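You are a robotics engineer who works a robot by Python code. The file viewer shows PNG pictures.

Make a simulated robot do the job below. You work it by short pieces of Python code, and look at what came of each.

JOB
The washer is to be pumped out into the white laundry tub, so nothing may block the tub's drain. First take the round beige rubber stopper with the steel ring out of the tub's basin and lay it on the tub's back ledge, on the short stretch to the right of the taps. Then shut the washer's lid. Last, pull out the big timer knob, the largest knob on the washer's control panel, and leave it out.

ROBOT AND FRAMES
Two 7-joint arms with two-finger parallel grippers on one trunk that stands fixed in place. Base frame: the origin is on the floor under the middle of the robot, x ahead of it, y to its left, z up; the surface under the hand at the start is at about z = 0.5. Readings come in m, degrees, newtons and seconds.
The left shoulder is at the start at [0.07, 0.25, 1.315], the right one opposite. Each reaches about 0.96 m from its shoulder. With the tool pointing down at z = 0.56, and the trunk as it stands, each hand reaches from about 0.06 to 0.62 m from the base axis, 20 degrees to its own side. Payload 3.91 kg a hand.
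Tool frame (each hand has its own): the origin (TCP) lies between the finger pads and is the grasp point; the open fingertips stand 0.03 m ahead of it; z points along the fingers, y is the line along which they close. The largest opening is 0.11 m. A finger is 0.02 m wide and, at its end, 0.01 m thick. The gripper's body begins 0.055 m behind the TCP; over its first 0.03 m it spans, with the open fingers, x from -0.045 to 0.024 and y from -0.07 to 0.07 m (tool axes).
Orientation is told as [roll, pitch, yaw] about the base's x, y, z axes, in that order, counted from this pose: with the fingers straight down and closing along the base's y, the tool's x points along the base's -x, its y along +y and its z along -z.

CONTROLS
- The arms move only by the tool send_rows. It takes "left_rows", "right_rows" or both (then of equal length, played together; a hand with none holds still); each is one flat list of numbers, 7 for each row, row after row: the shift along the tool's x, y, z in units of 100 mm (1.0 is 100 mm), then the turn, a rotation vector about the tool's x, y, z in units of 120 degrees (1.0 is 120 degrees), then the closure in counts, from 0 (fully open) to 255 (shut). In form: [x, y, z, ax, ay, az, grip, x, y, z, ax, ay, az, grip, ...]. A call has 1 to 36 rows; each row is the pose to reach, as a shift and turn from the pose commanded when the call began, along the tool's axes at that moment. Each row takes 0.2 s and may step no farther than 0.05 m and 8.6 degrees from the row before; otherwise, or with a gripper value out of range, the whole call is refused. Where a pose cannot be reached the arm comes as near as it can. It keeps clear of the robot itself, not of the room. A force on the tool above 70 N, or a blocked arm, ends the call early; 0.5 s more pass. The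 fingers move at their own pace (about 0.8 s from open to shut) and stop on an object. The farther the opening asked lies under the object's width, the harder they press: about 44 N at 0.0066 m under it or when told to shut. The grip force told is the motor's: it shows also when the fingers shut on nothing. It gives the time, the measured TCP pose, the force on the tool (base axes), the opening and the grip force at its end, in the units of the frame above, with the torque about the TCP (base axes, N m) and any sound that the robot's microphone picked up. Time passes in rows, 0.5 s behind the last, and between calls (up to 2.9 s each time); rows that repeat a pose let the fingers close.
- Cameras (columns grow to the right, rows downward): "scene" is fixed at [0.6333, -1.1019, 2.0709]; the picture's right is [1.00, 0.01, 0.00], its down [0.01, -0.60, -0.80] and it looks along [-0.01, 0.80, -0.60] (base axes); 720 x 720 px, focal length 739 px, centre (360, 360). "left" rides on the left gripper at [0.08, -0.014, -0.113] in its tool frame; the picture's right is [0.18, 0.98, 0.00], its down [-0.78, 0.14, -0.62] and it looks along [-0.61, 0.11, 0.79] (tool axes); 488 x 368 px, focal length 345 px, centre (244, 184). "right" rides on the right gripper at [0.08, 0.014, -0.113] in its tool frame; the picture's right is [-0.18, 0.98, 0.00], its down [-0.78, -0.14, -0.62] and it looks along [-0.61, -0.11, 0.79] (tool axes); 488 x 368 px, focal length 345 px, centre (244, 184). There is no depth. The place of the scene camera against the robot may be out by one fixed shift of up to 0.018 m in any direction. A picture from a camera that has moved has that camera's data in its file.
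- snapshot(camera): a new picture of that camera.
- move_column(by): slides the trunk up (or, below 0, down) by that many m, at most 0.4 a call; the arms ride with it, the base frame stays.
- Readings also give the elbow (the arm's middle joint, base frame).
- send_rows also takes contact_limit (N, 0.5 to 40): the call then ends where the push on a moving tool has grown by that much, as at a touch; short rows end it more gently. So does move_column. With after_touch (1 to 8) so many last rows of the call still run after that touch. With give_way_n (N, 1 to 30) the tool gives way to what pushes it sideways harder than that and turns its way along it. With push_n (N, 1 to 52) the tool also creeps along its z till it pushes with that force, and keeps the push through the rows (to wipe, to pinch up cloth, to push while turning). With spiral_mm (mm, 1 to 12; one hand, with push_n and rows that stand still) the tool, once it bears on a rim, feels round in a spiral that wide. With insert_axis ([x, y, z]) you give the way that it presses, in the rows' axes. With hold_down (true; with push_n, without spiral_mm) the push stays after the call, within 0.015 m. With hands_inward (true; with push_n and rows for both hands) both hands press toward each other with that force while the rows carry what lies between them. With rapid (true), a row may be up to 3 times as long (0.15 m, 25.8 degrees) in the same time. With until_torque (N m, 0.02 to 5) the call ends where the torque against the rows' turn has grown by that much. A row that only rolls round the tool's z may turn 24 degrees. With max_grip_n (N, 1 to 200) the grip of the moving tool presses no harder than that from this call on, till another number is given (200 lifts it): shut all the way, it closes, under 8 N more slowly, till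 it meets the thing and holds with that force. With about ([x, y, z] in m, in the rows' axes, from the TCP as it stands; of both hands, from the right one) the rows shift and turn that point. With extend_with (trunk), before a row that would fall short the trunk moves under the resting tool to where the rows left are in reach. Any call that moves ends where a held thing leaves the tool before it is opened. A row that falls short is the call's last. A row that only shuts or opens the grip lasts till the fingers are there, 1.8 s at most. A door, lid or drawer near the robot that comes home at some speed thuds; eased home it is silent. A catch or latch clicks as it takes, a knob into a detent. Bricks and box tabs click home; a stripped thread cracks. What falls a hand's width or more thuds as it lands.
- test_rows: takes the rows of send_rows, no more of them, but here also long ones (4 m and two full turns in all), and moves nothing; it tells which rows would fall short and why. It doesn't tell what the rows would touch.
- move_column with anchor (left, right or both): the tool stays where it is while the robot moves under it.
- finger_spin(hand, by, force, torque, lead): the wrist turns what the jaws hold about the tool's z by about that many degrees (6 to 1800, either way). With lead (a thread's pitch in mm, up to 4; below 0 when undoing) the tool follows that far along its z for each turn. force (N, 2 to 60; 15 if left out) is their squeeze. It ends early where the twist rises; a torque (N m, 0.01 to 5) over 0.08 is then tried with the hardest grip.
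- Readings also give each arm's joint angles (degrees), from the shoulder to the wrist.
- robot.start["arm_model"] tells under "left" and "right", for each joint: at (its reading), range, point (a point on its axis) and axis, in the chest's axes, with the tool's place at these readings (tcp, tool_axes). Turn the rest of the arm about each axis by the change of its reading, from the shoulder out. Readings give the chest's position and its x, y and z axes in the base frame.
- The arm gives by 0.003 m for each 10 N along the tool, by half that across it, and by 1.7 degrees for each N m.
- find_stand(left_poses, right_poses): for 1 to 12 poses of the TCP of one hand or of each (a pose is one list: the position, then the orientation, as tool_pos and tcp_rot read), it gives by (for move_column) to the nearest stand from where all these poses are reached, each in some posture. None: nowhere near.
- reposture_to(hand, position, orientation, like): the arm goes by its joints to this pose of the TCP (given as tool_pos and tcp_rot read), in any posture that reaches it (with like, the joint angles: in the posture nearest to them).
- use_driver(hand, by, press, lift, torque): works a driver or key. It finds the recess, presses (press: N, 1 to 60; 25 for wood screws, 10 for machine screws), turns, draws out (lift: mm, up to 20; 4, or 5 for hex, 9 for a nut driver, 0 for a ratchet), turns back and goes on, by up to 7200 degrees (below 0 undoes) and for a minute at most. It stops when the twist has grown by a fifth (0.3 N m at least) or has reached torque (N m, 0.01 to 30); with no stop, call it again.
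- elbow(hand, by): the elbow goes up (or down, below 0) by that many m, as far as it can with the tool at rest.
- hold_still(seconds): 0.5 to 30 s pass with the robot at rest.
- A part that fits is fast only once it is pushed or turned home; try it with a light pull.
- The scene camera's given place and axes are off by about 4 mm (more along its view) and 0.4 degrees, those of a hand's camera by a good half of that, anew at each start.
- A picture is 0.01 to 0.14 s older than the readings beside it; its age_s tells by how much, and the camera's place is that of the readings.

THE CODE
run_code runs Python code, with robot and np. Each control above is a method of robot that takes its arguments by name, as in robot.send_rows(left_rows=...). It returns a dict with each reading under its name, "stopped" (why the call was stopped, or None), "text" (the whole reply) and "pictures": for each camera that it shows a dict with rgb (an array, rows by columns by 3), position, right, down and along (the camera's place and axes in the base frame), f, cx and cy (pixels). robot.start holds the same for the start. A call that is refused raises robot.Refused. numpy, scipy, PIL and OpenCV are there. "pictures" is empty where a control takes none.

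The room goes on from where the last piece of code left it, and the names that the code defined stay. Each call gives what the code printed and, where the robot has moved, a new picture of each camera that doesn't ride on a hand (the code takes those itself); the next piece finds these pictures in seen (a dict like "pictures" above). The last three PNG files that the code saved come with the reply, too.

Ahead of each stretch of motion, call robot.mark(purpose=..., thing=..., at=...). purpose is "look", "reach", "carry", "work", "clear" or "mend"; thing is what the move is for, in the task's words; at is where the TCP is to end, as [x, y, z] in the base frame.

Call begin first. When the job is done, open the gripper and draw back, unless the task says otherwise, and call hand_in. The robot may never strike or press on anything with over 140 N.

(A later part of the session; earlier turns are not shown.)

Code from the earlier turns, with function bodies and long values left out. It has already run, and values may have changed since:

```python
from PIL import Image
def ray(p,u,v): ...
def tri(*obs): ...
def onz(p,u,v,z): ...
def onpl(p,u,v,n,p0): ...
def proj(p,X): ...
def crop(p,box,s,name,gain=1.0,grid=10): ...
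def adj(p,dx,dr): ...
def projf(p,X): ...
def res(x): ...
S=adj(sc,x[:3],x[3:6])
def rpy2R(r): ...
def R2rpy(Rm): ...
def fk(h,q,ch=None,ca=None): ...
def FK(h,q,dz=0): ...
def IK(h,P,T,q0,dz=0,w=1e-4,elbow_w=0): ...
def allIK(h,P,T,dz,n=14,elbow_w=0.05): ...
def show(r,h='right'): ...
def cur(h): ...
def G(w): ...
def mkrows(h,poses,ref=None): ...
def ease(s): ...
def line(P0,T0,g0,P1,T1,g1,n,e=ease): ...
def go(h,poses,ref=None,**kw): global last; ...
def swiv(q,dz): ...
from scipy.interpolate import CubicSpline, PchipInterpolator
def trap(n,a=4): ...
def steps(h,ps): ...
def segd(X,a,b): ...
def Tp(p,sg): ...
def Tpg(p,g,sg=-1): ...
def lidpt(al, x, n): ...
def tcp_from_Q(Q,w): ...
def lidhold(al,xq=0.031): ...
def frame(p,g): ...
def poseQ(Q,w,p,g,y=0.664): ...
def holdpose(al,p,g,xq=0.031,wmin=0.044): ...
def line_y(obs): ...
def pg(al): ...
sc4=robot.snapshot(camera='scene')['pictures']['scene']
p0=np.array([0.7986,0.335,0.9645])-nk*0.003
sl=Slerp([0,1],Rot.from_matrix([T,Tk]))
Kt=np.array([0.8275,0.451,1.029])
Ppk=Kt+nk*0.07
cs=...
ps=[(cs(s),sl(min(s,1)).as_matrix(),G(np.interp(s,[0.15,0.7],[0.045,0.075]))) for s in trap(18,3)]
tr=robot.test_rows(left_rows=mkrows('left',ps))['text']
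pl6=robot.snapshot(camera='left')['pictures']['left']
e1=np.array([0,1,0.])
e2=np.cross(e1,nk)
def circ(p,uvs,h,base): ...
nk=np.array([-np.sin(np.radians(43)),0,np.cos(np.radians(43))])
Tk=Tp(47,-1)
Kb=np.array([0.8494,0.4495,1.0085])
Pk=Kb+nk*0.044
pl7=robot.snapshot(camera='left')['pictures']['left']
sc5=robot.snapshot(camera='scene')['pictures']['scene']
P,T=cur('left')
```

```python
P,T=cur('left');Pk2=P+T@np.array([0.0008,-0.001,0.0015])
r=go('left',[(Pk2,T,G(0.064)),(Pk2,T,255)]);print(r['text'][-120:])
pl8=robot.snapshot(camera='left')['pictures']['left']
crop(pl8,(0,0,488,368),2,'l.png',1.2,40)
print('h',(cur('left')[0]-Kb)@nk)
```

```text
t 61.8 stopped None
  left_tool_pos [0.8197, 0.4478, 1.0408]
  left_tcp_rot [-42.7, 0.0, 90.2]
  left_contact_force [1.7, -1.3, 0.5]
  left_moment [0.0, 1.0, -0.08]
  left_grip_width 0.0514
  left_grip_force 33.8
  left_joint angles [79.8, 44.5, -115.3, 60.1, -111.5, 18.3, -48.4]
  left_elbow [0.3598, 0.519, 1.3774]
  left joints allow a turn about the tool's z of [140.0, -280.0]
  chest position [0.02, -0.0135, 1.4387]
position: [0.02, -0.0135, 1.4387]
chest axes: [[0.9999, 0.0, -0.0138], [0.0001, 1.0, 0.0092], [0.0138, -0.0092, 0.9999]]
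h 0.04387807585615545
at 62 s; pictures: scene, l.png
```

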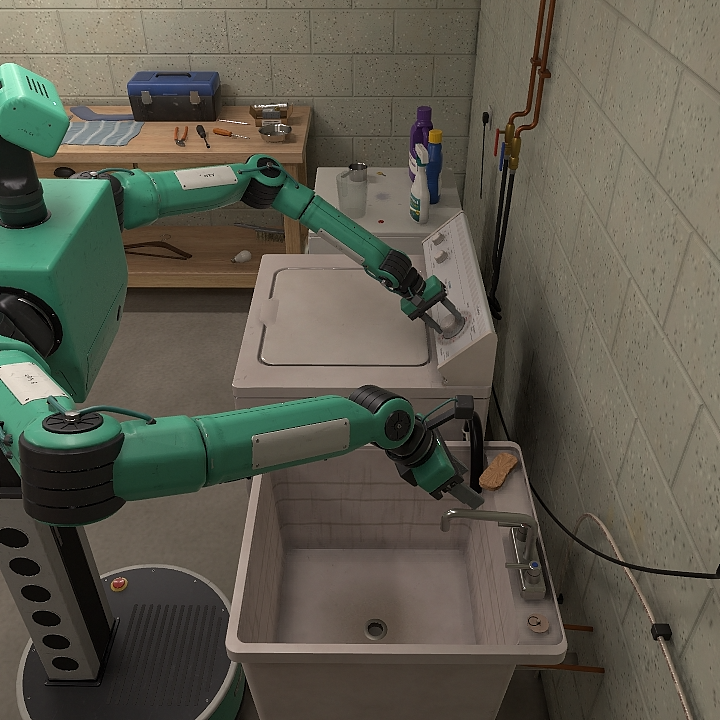

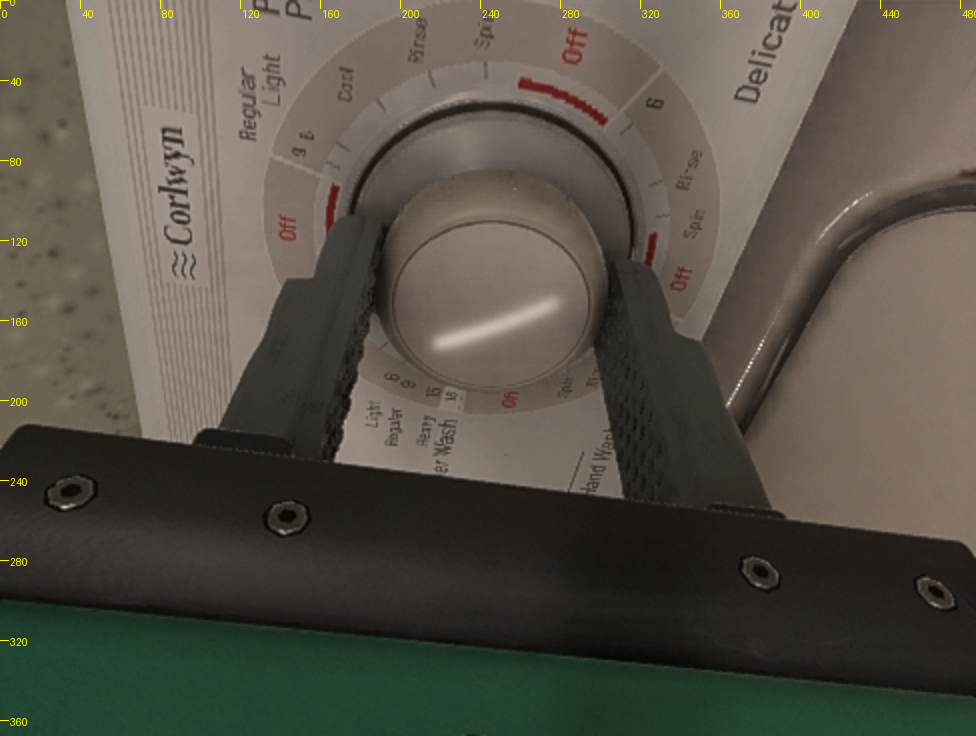

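```python
P,T=cur('left');Pgrip=P.copy()
robot.mark(purpose='work',thing='timer knob',at=(P+nk*0.01).round(3).tolist())
r=go('left',[(P+nk*0.002*i,T,255) for i in range(1,9)],contact_limit=30);print(r['text'][-120:])
pl9=robot.snapshot(camera='left')['pictures']['left'];sc6=robot.snapshot(camera='scene')['pictures']['scene']
crop(pl9,(0,0,488,368),2,'l.png',1.2,40);crop(sc6,(410,280,490,360),11,'a.png',1.3,10)
print('moved',(cur('left')[0]-Pgrip)@nk,'axial force',np.array(r['left_contact_force'])@nk)
```

```text
t 63.7 stopped None
  left_tool_pos [0.8153, 0.4486, 1.0454]
  left_tcp_rot [-43.0, 0.0, 90.0]
  left_contact_force [16.4, -1.6, -15.7]
  left_moment [-0.02, 0.08, -0.04]
  left_grip_width 0.0514
  left_grip_force 33.3
  left_joint angles [81.5, 46.1, -116.6, 63.6, -116.2, 18.6, -43.2]
  left_elbow [0.3562, 0.5275, 1.3842]
  left joints allow a turn about the tool's z of [150.0, -280.0]
  chest position [0.0257, -0.0118, 1.4358]
  heard click
-0.0118, 1.4358]
chest axes: [[0.9998, -0.0003, -0.0177], [0.0005, 1.0, 0.0079], [0.0177, -0.0079, 0.9998]]
heard: click
moved 0.006365019811723266 axial force -22.667026220445948
at 64 s; pictures: scene, l.png, a.png
```

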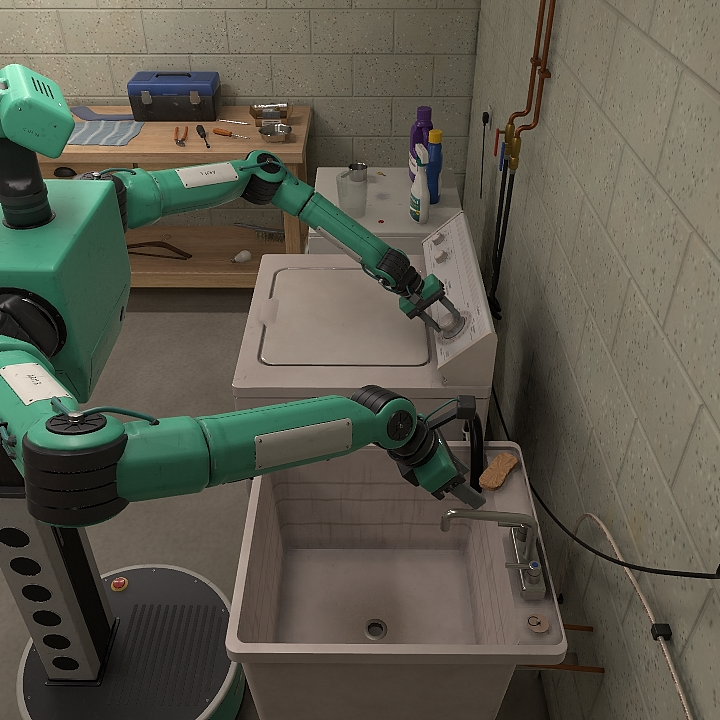

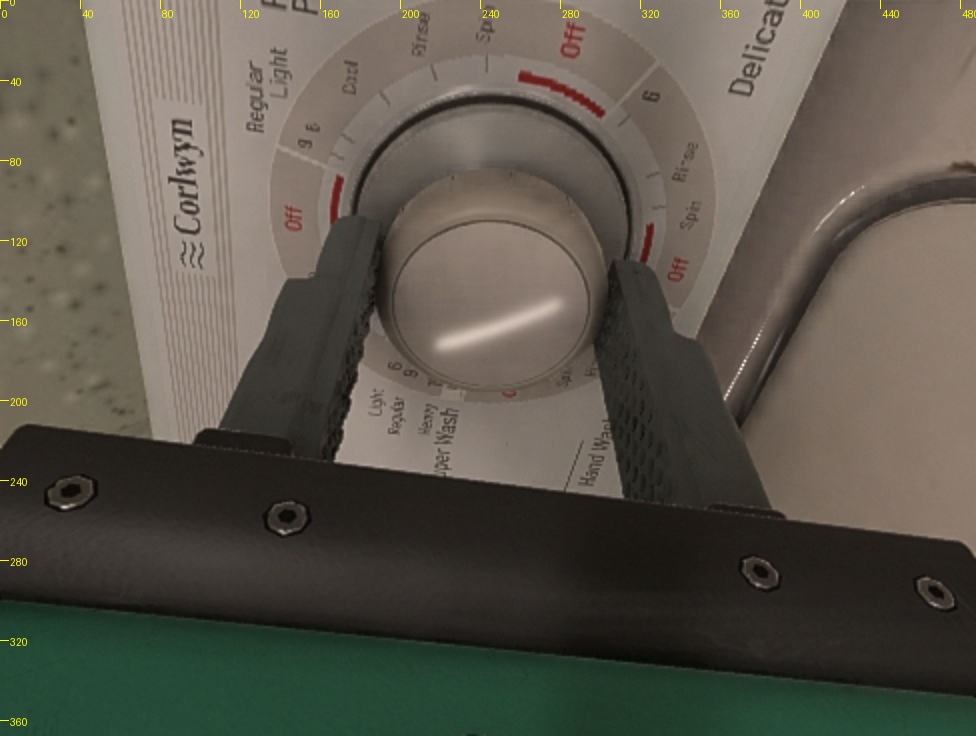

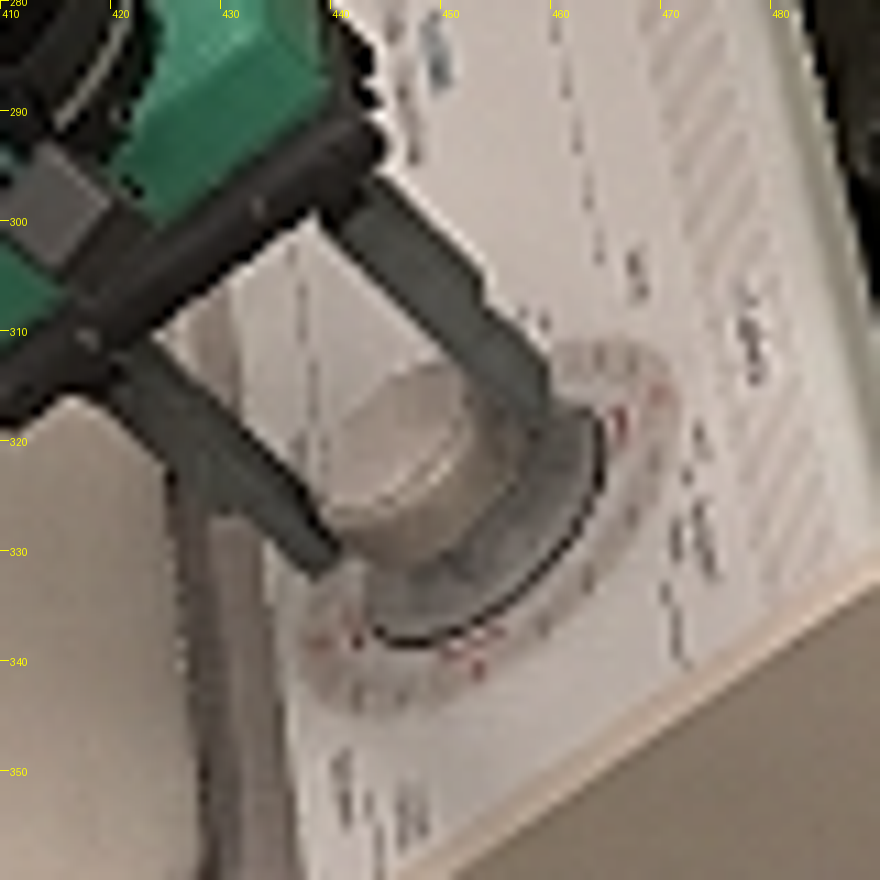

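```python
P,T=cur('left');Pe=P+nk*0.17
robot.mark(purpose='clear',thing='timer knob',at=(Pe+nk*0.009).round(3).tolist())
ps=[(P,T,G(0.072))]+line(P,T,G(0.072),Pe,T,G(0.09),8)
print(steps('left',ps))
r=go('left',ps);print(r['text'])
pl10=robot.snapshot(camera='left')['pictures']['left'];sc7=robot.snapshot(camera='scene')['pictures']['scene']
crop(pl10,(0,0,488,368),2,'l.png',1.2,40)
crop(sc4,(430,300,480,350),12,'t1.png',1.3,5);crop(sc7,(430,300,480,350),12,'t2.png',1.3,5)
im=Image.new('RGB',(1200,600));im.paste(Image.open('t1.png'),(0,0));im.paste(Image.open('t2.png'),(600,0))
import os;os.remove('t1.png');os.remove('t2.png');im.save('a.png')
```

```text
(np.float64(0.0312), np.float64(0.0))
t 67.9 stopped None
  left_tool_pos [0.6923, 0.4482, 1.1777]
  left_tcp_rot [-43.2, -0.1, 90.3]
  left_contact_force [0.6, -0.2, -1.3]
  left_moment [-0.02, -0.02, -0.02]
  left_grip_width 0.0904
  left_grip_force 0.0
  left_joint angles [95.5, 68.4, -114.5, 98.7, -126.7, 36.2, -36.8]
  left_elbow [0.2307, 0.6159, 1.4423]
  left joints allow a turn about the tool's z of [150.0, -220.0]
  chest position [0.0197, -0.0125, 1.4349]
clock: 67.9
left_tool_pos: [0.6923, 0.4482, 1.1777]
left_tcp_rot: [-43.2, -0.1, 90.3]
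left_contact_force: [0.6, -0.2, -1.3]
left_moment: [-0.02, -0.02, -0.02]
left_grip_width: 0.0904
left_grip_force: 0.0
left_joint angles: [95.5, 68.4, -114.5, 98.7, -126.7, 36.2, -36.8]
left_elbow: [0.2307, 0.6159, 1.4423]
right_tool_pos: [0.7584, -0.3591, 1.2974]
right_tcp_rot: [-0.2, 40.0, -165.1]
right_contact_force: [0.2, -0.6, 0.5]
right_moment: [0.0, -0.01, 0.02]
right_grip_width: 0.0533
right_grip_force: 0.1
right_joint angles: [115.9, 52.3, -124.7, 91.4, -93.2, 38.8, 28.0]
right_elbow: [0.3071, -0.5574, 1.5343]
left joints allow a turn about the tool's z of: [150.0, -220.0]
trunk travel left (down, up): [-0.87, 0.07]
chest position: [0.0197, -0.0125, 1.4349]
chest axes: [[0.9999, 0.0002, -0.0131], [-0.0001, 1.0, 0.0089], [0.0131, -0.0089, 0.9999]]
at 68 s; pictures: scene, l.png, a.png
```

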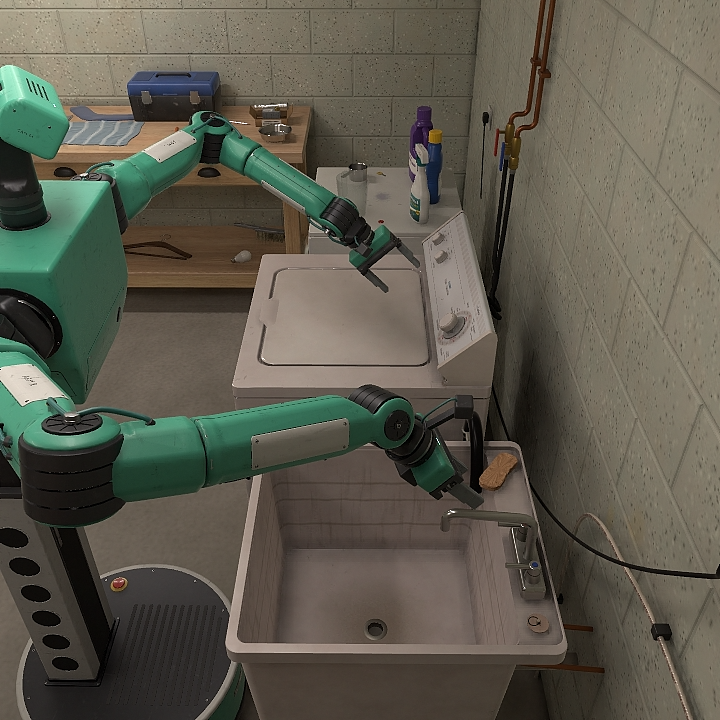

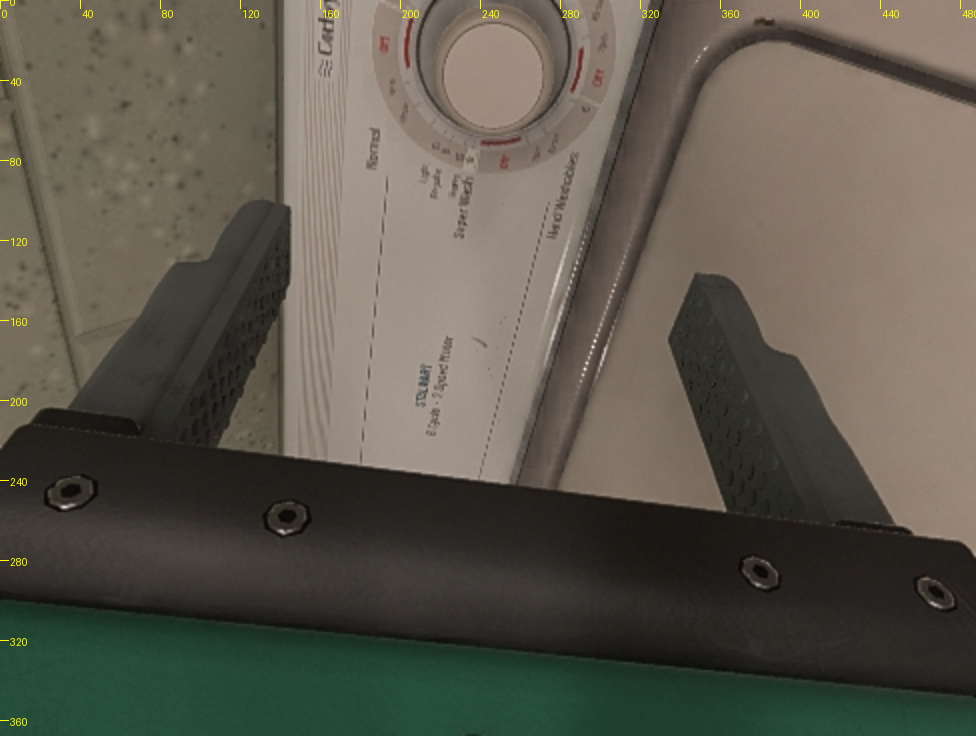

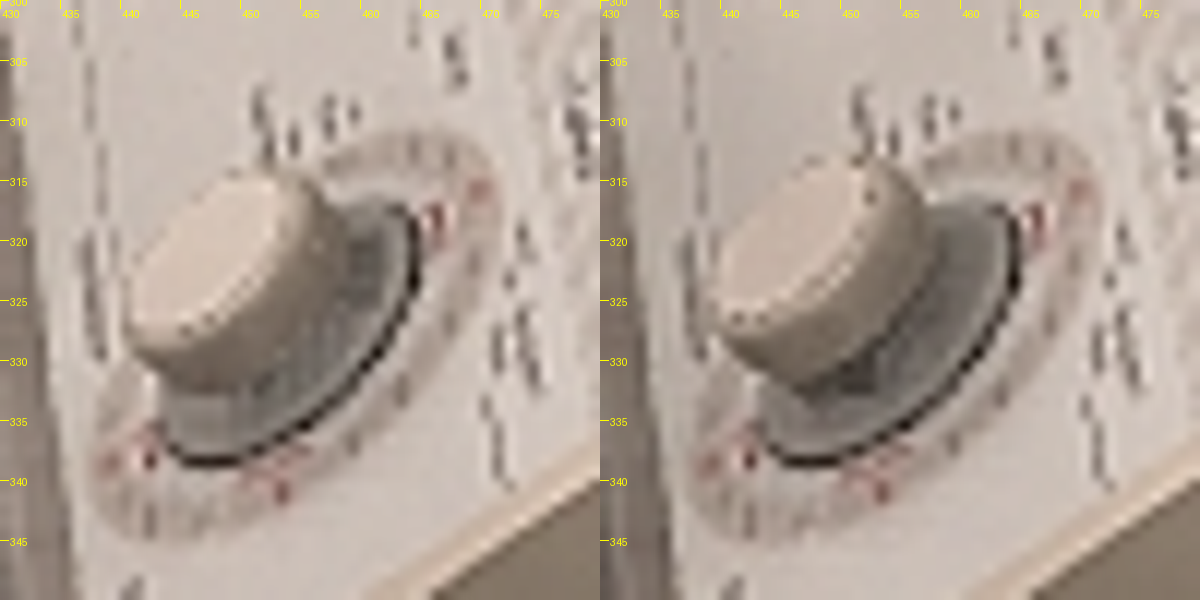

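Request:
hand_in()

```text
Handed in.
```

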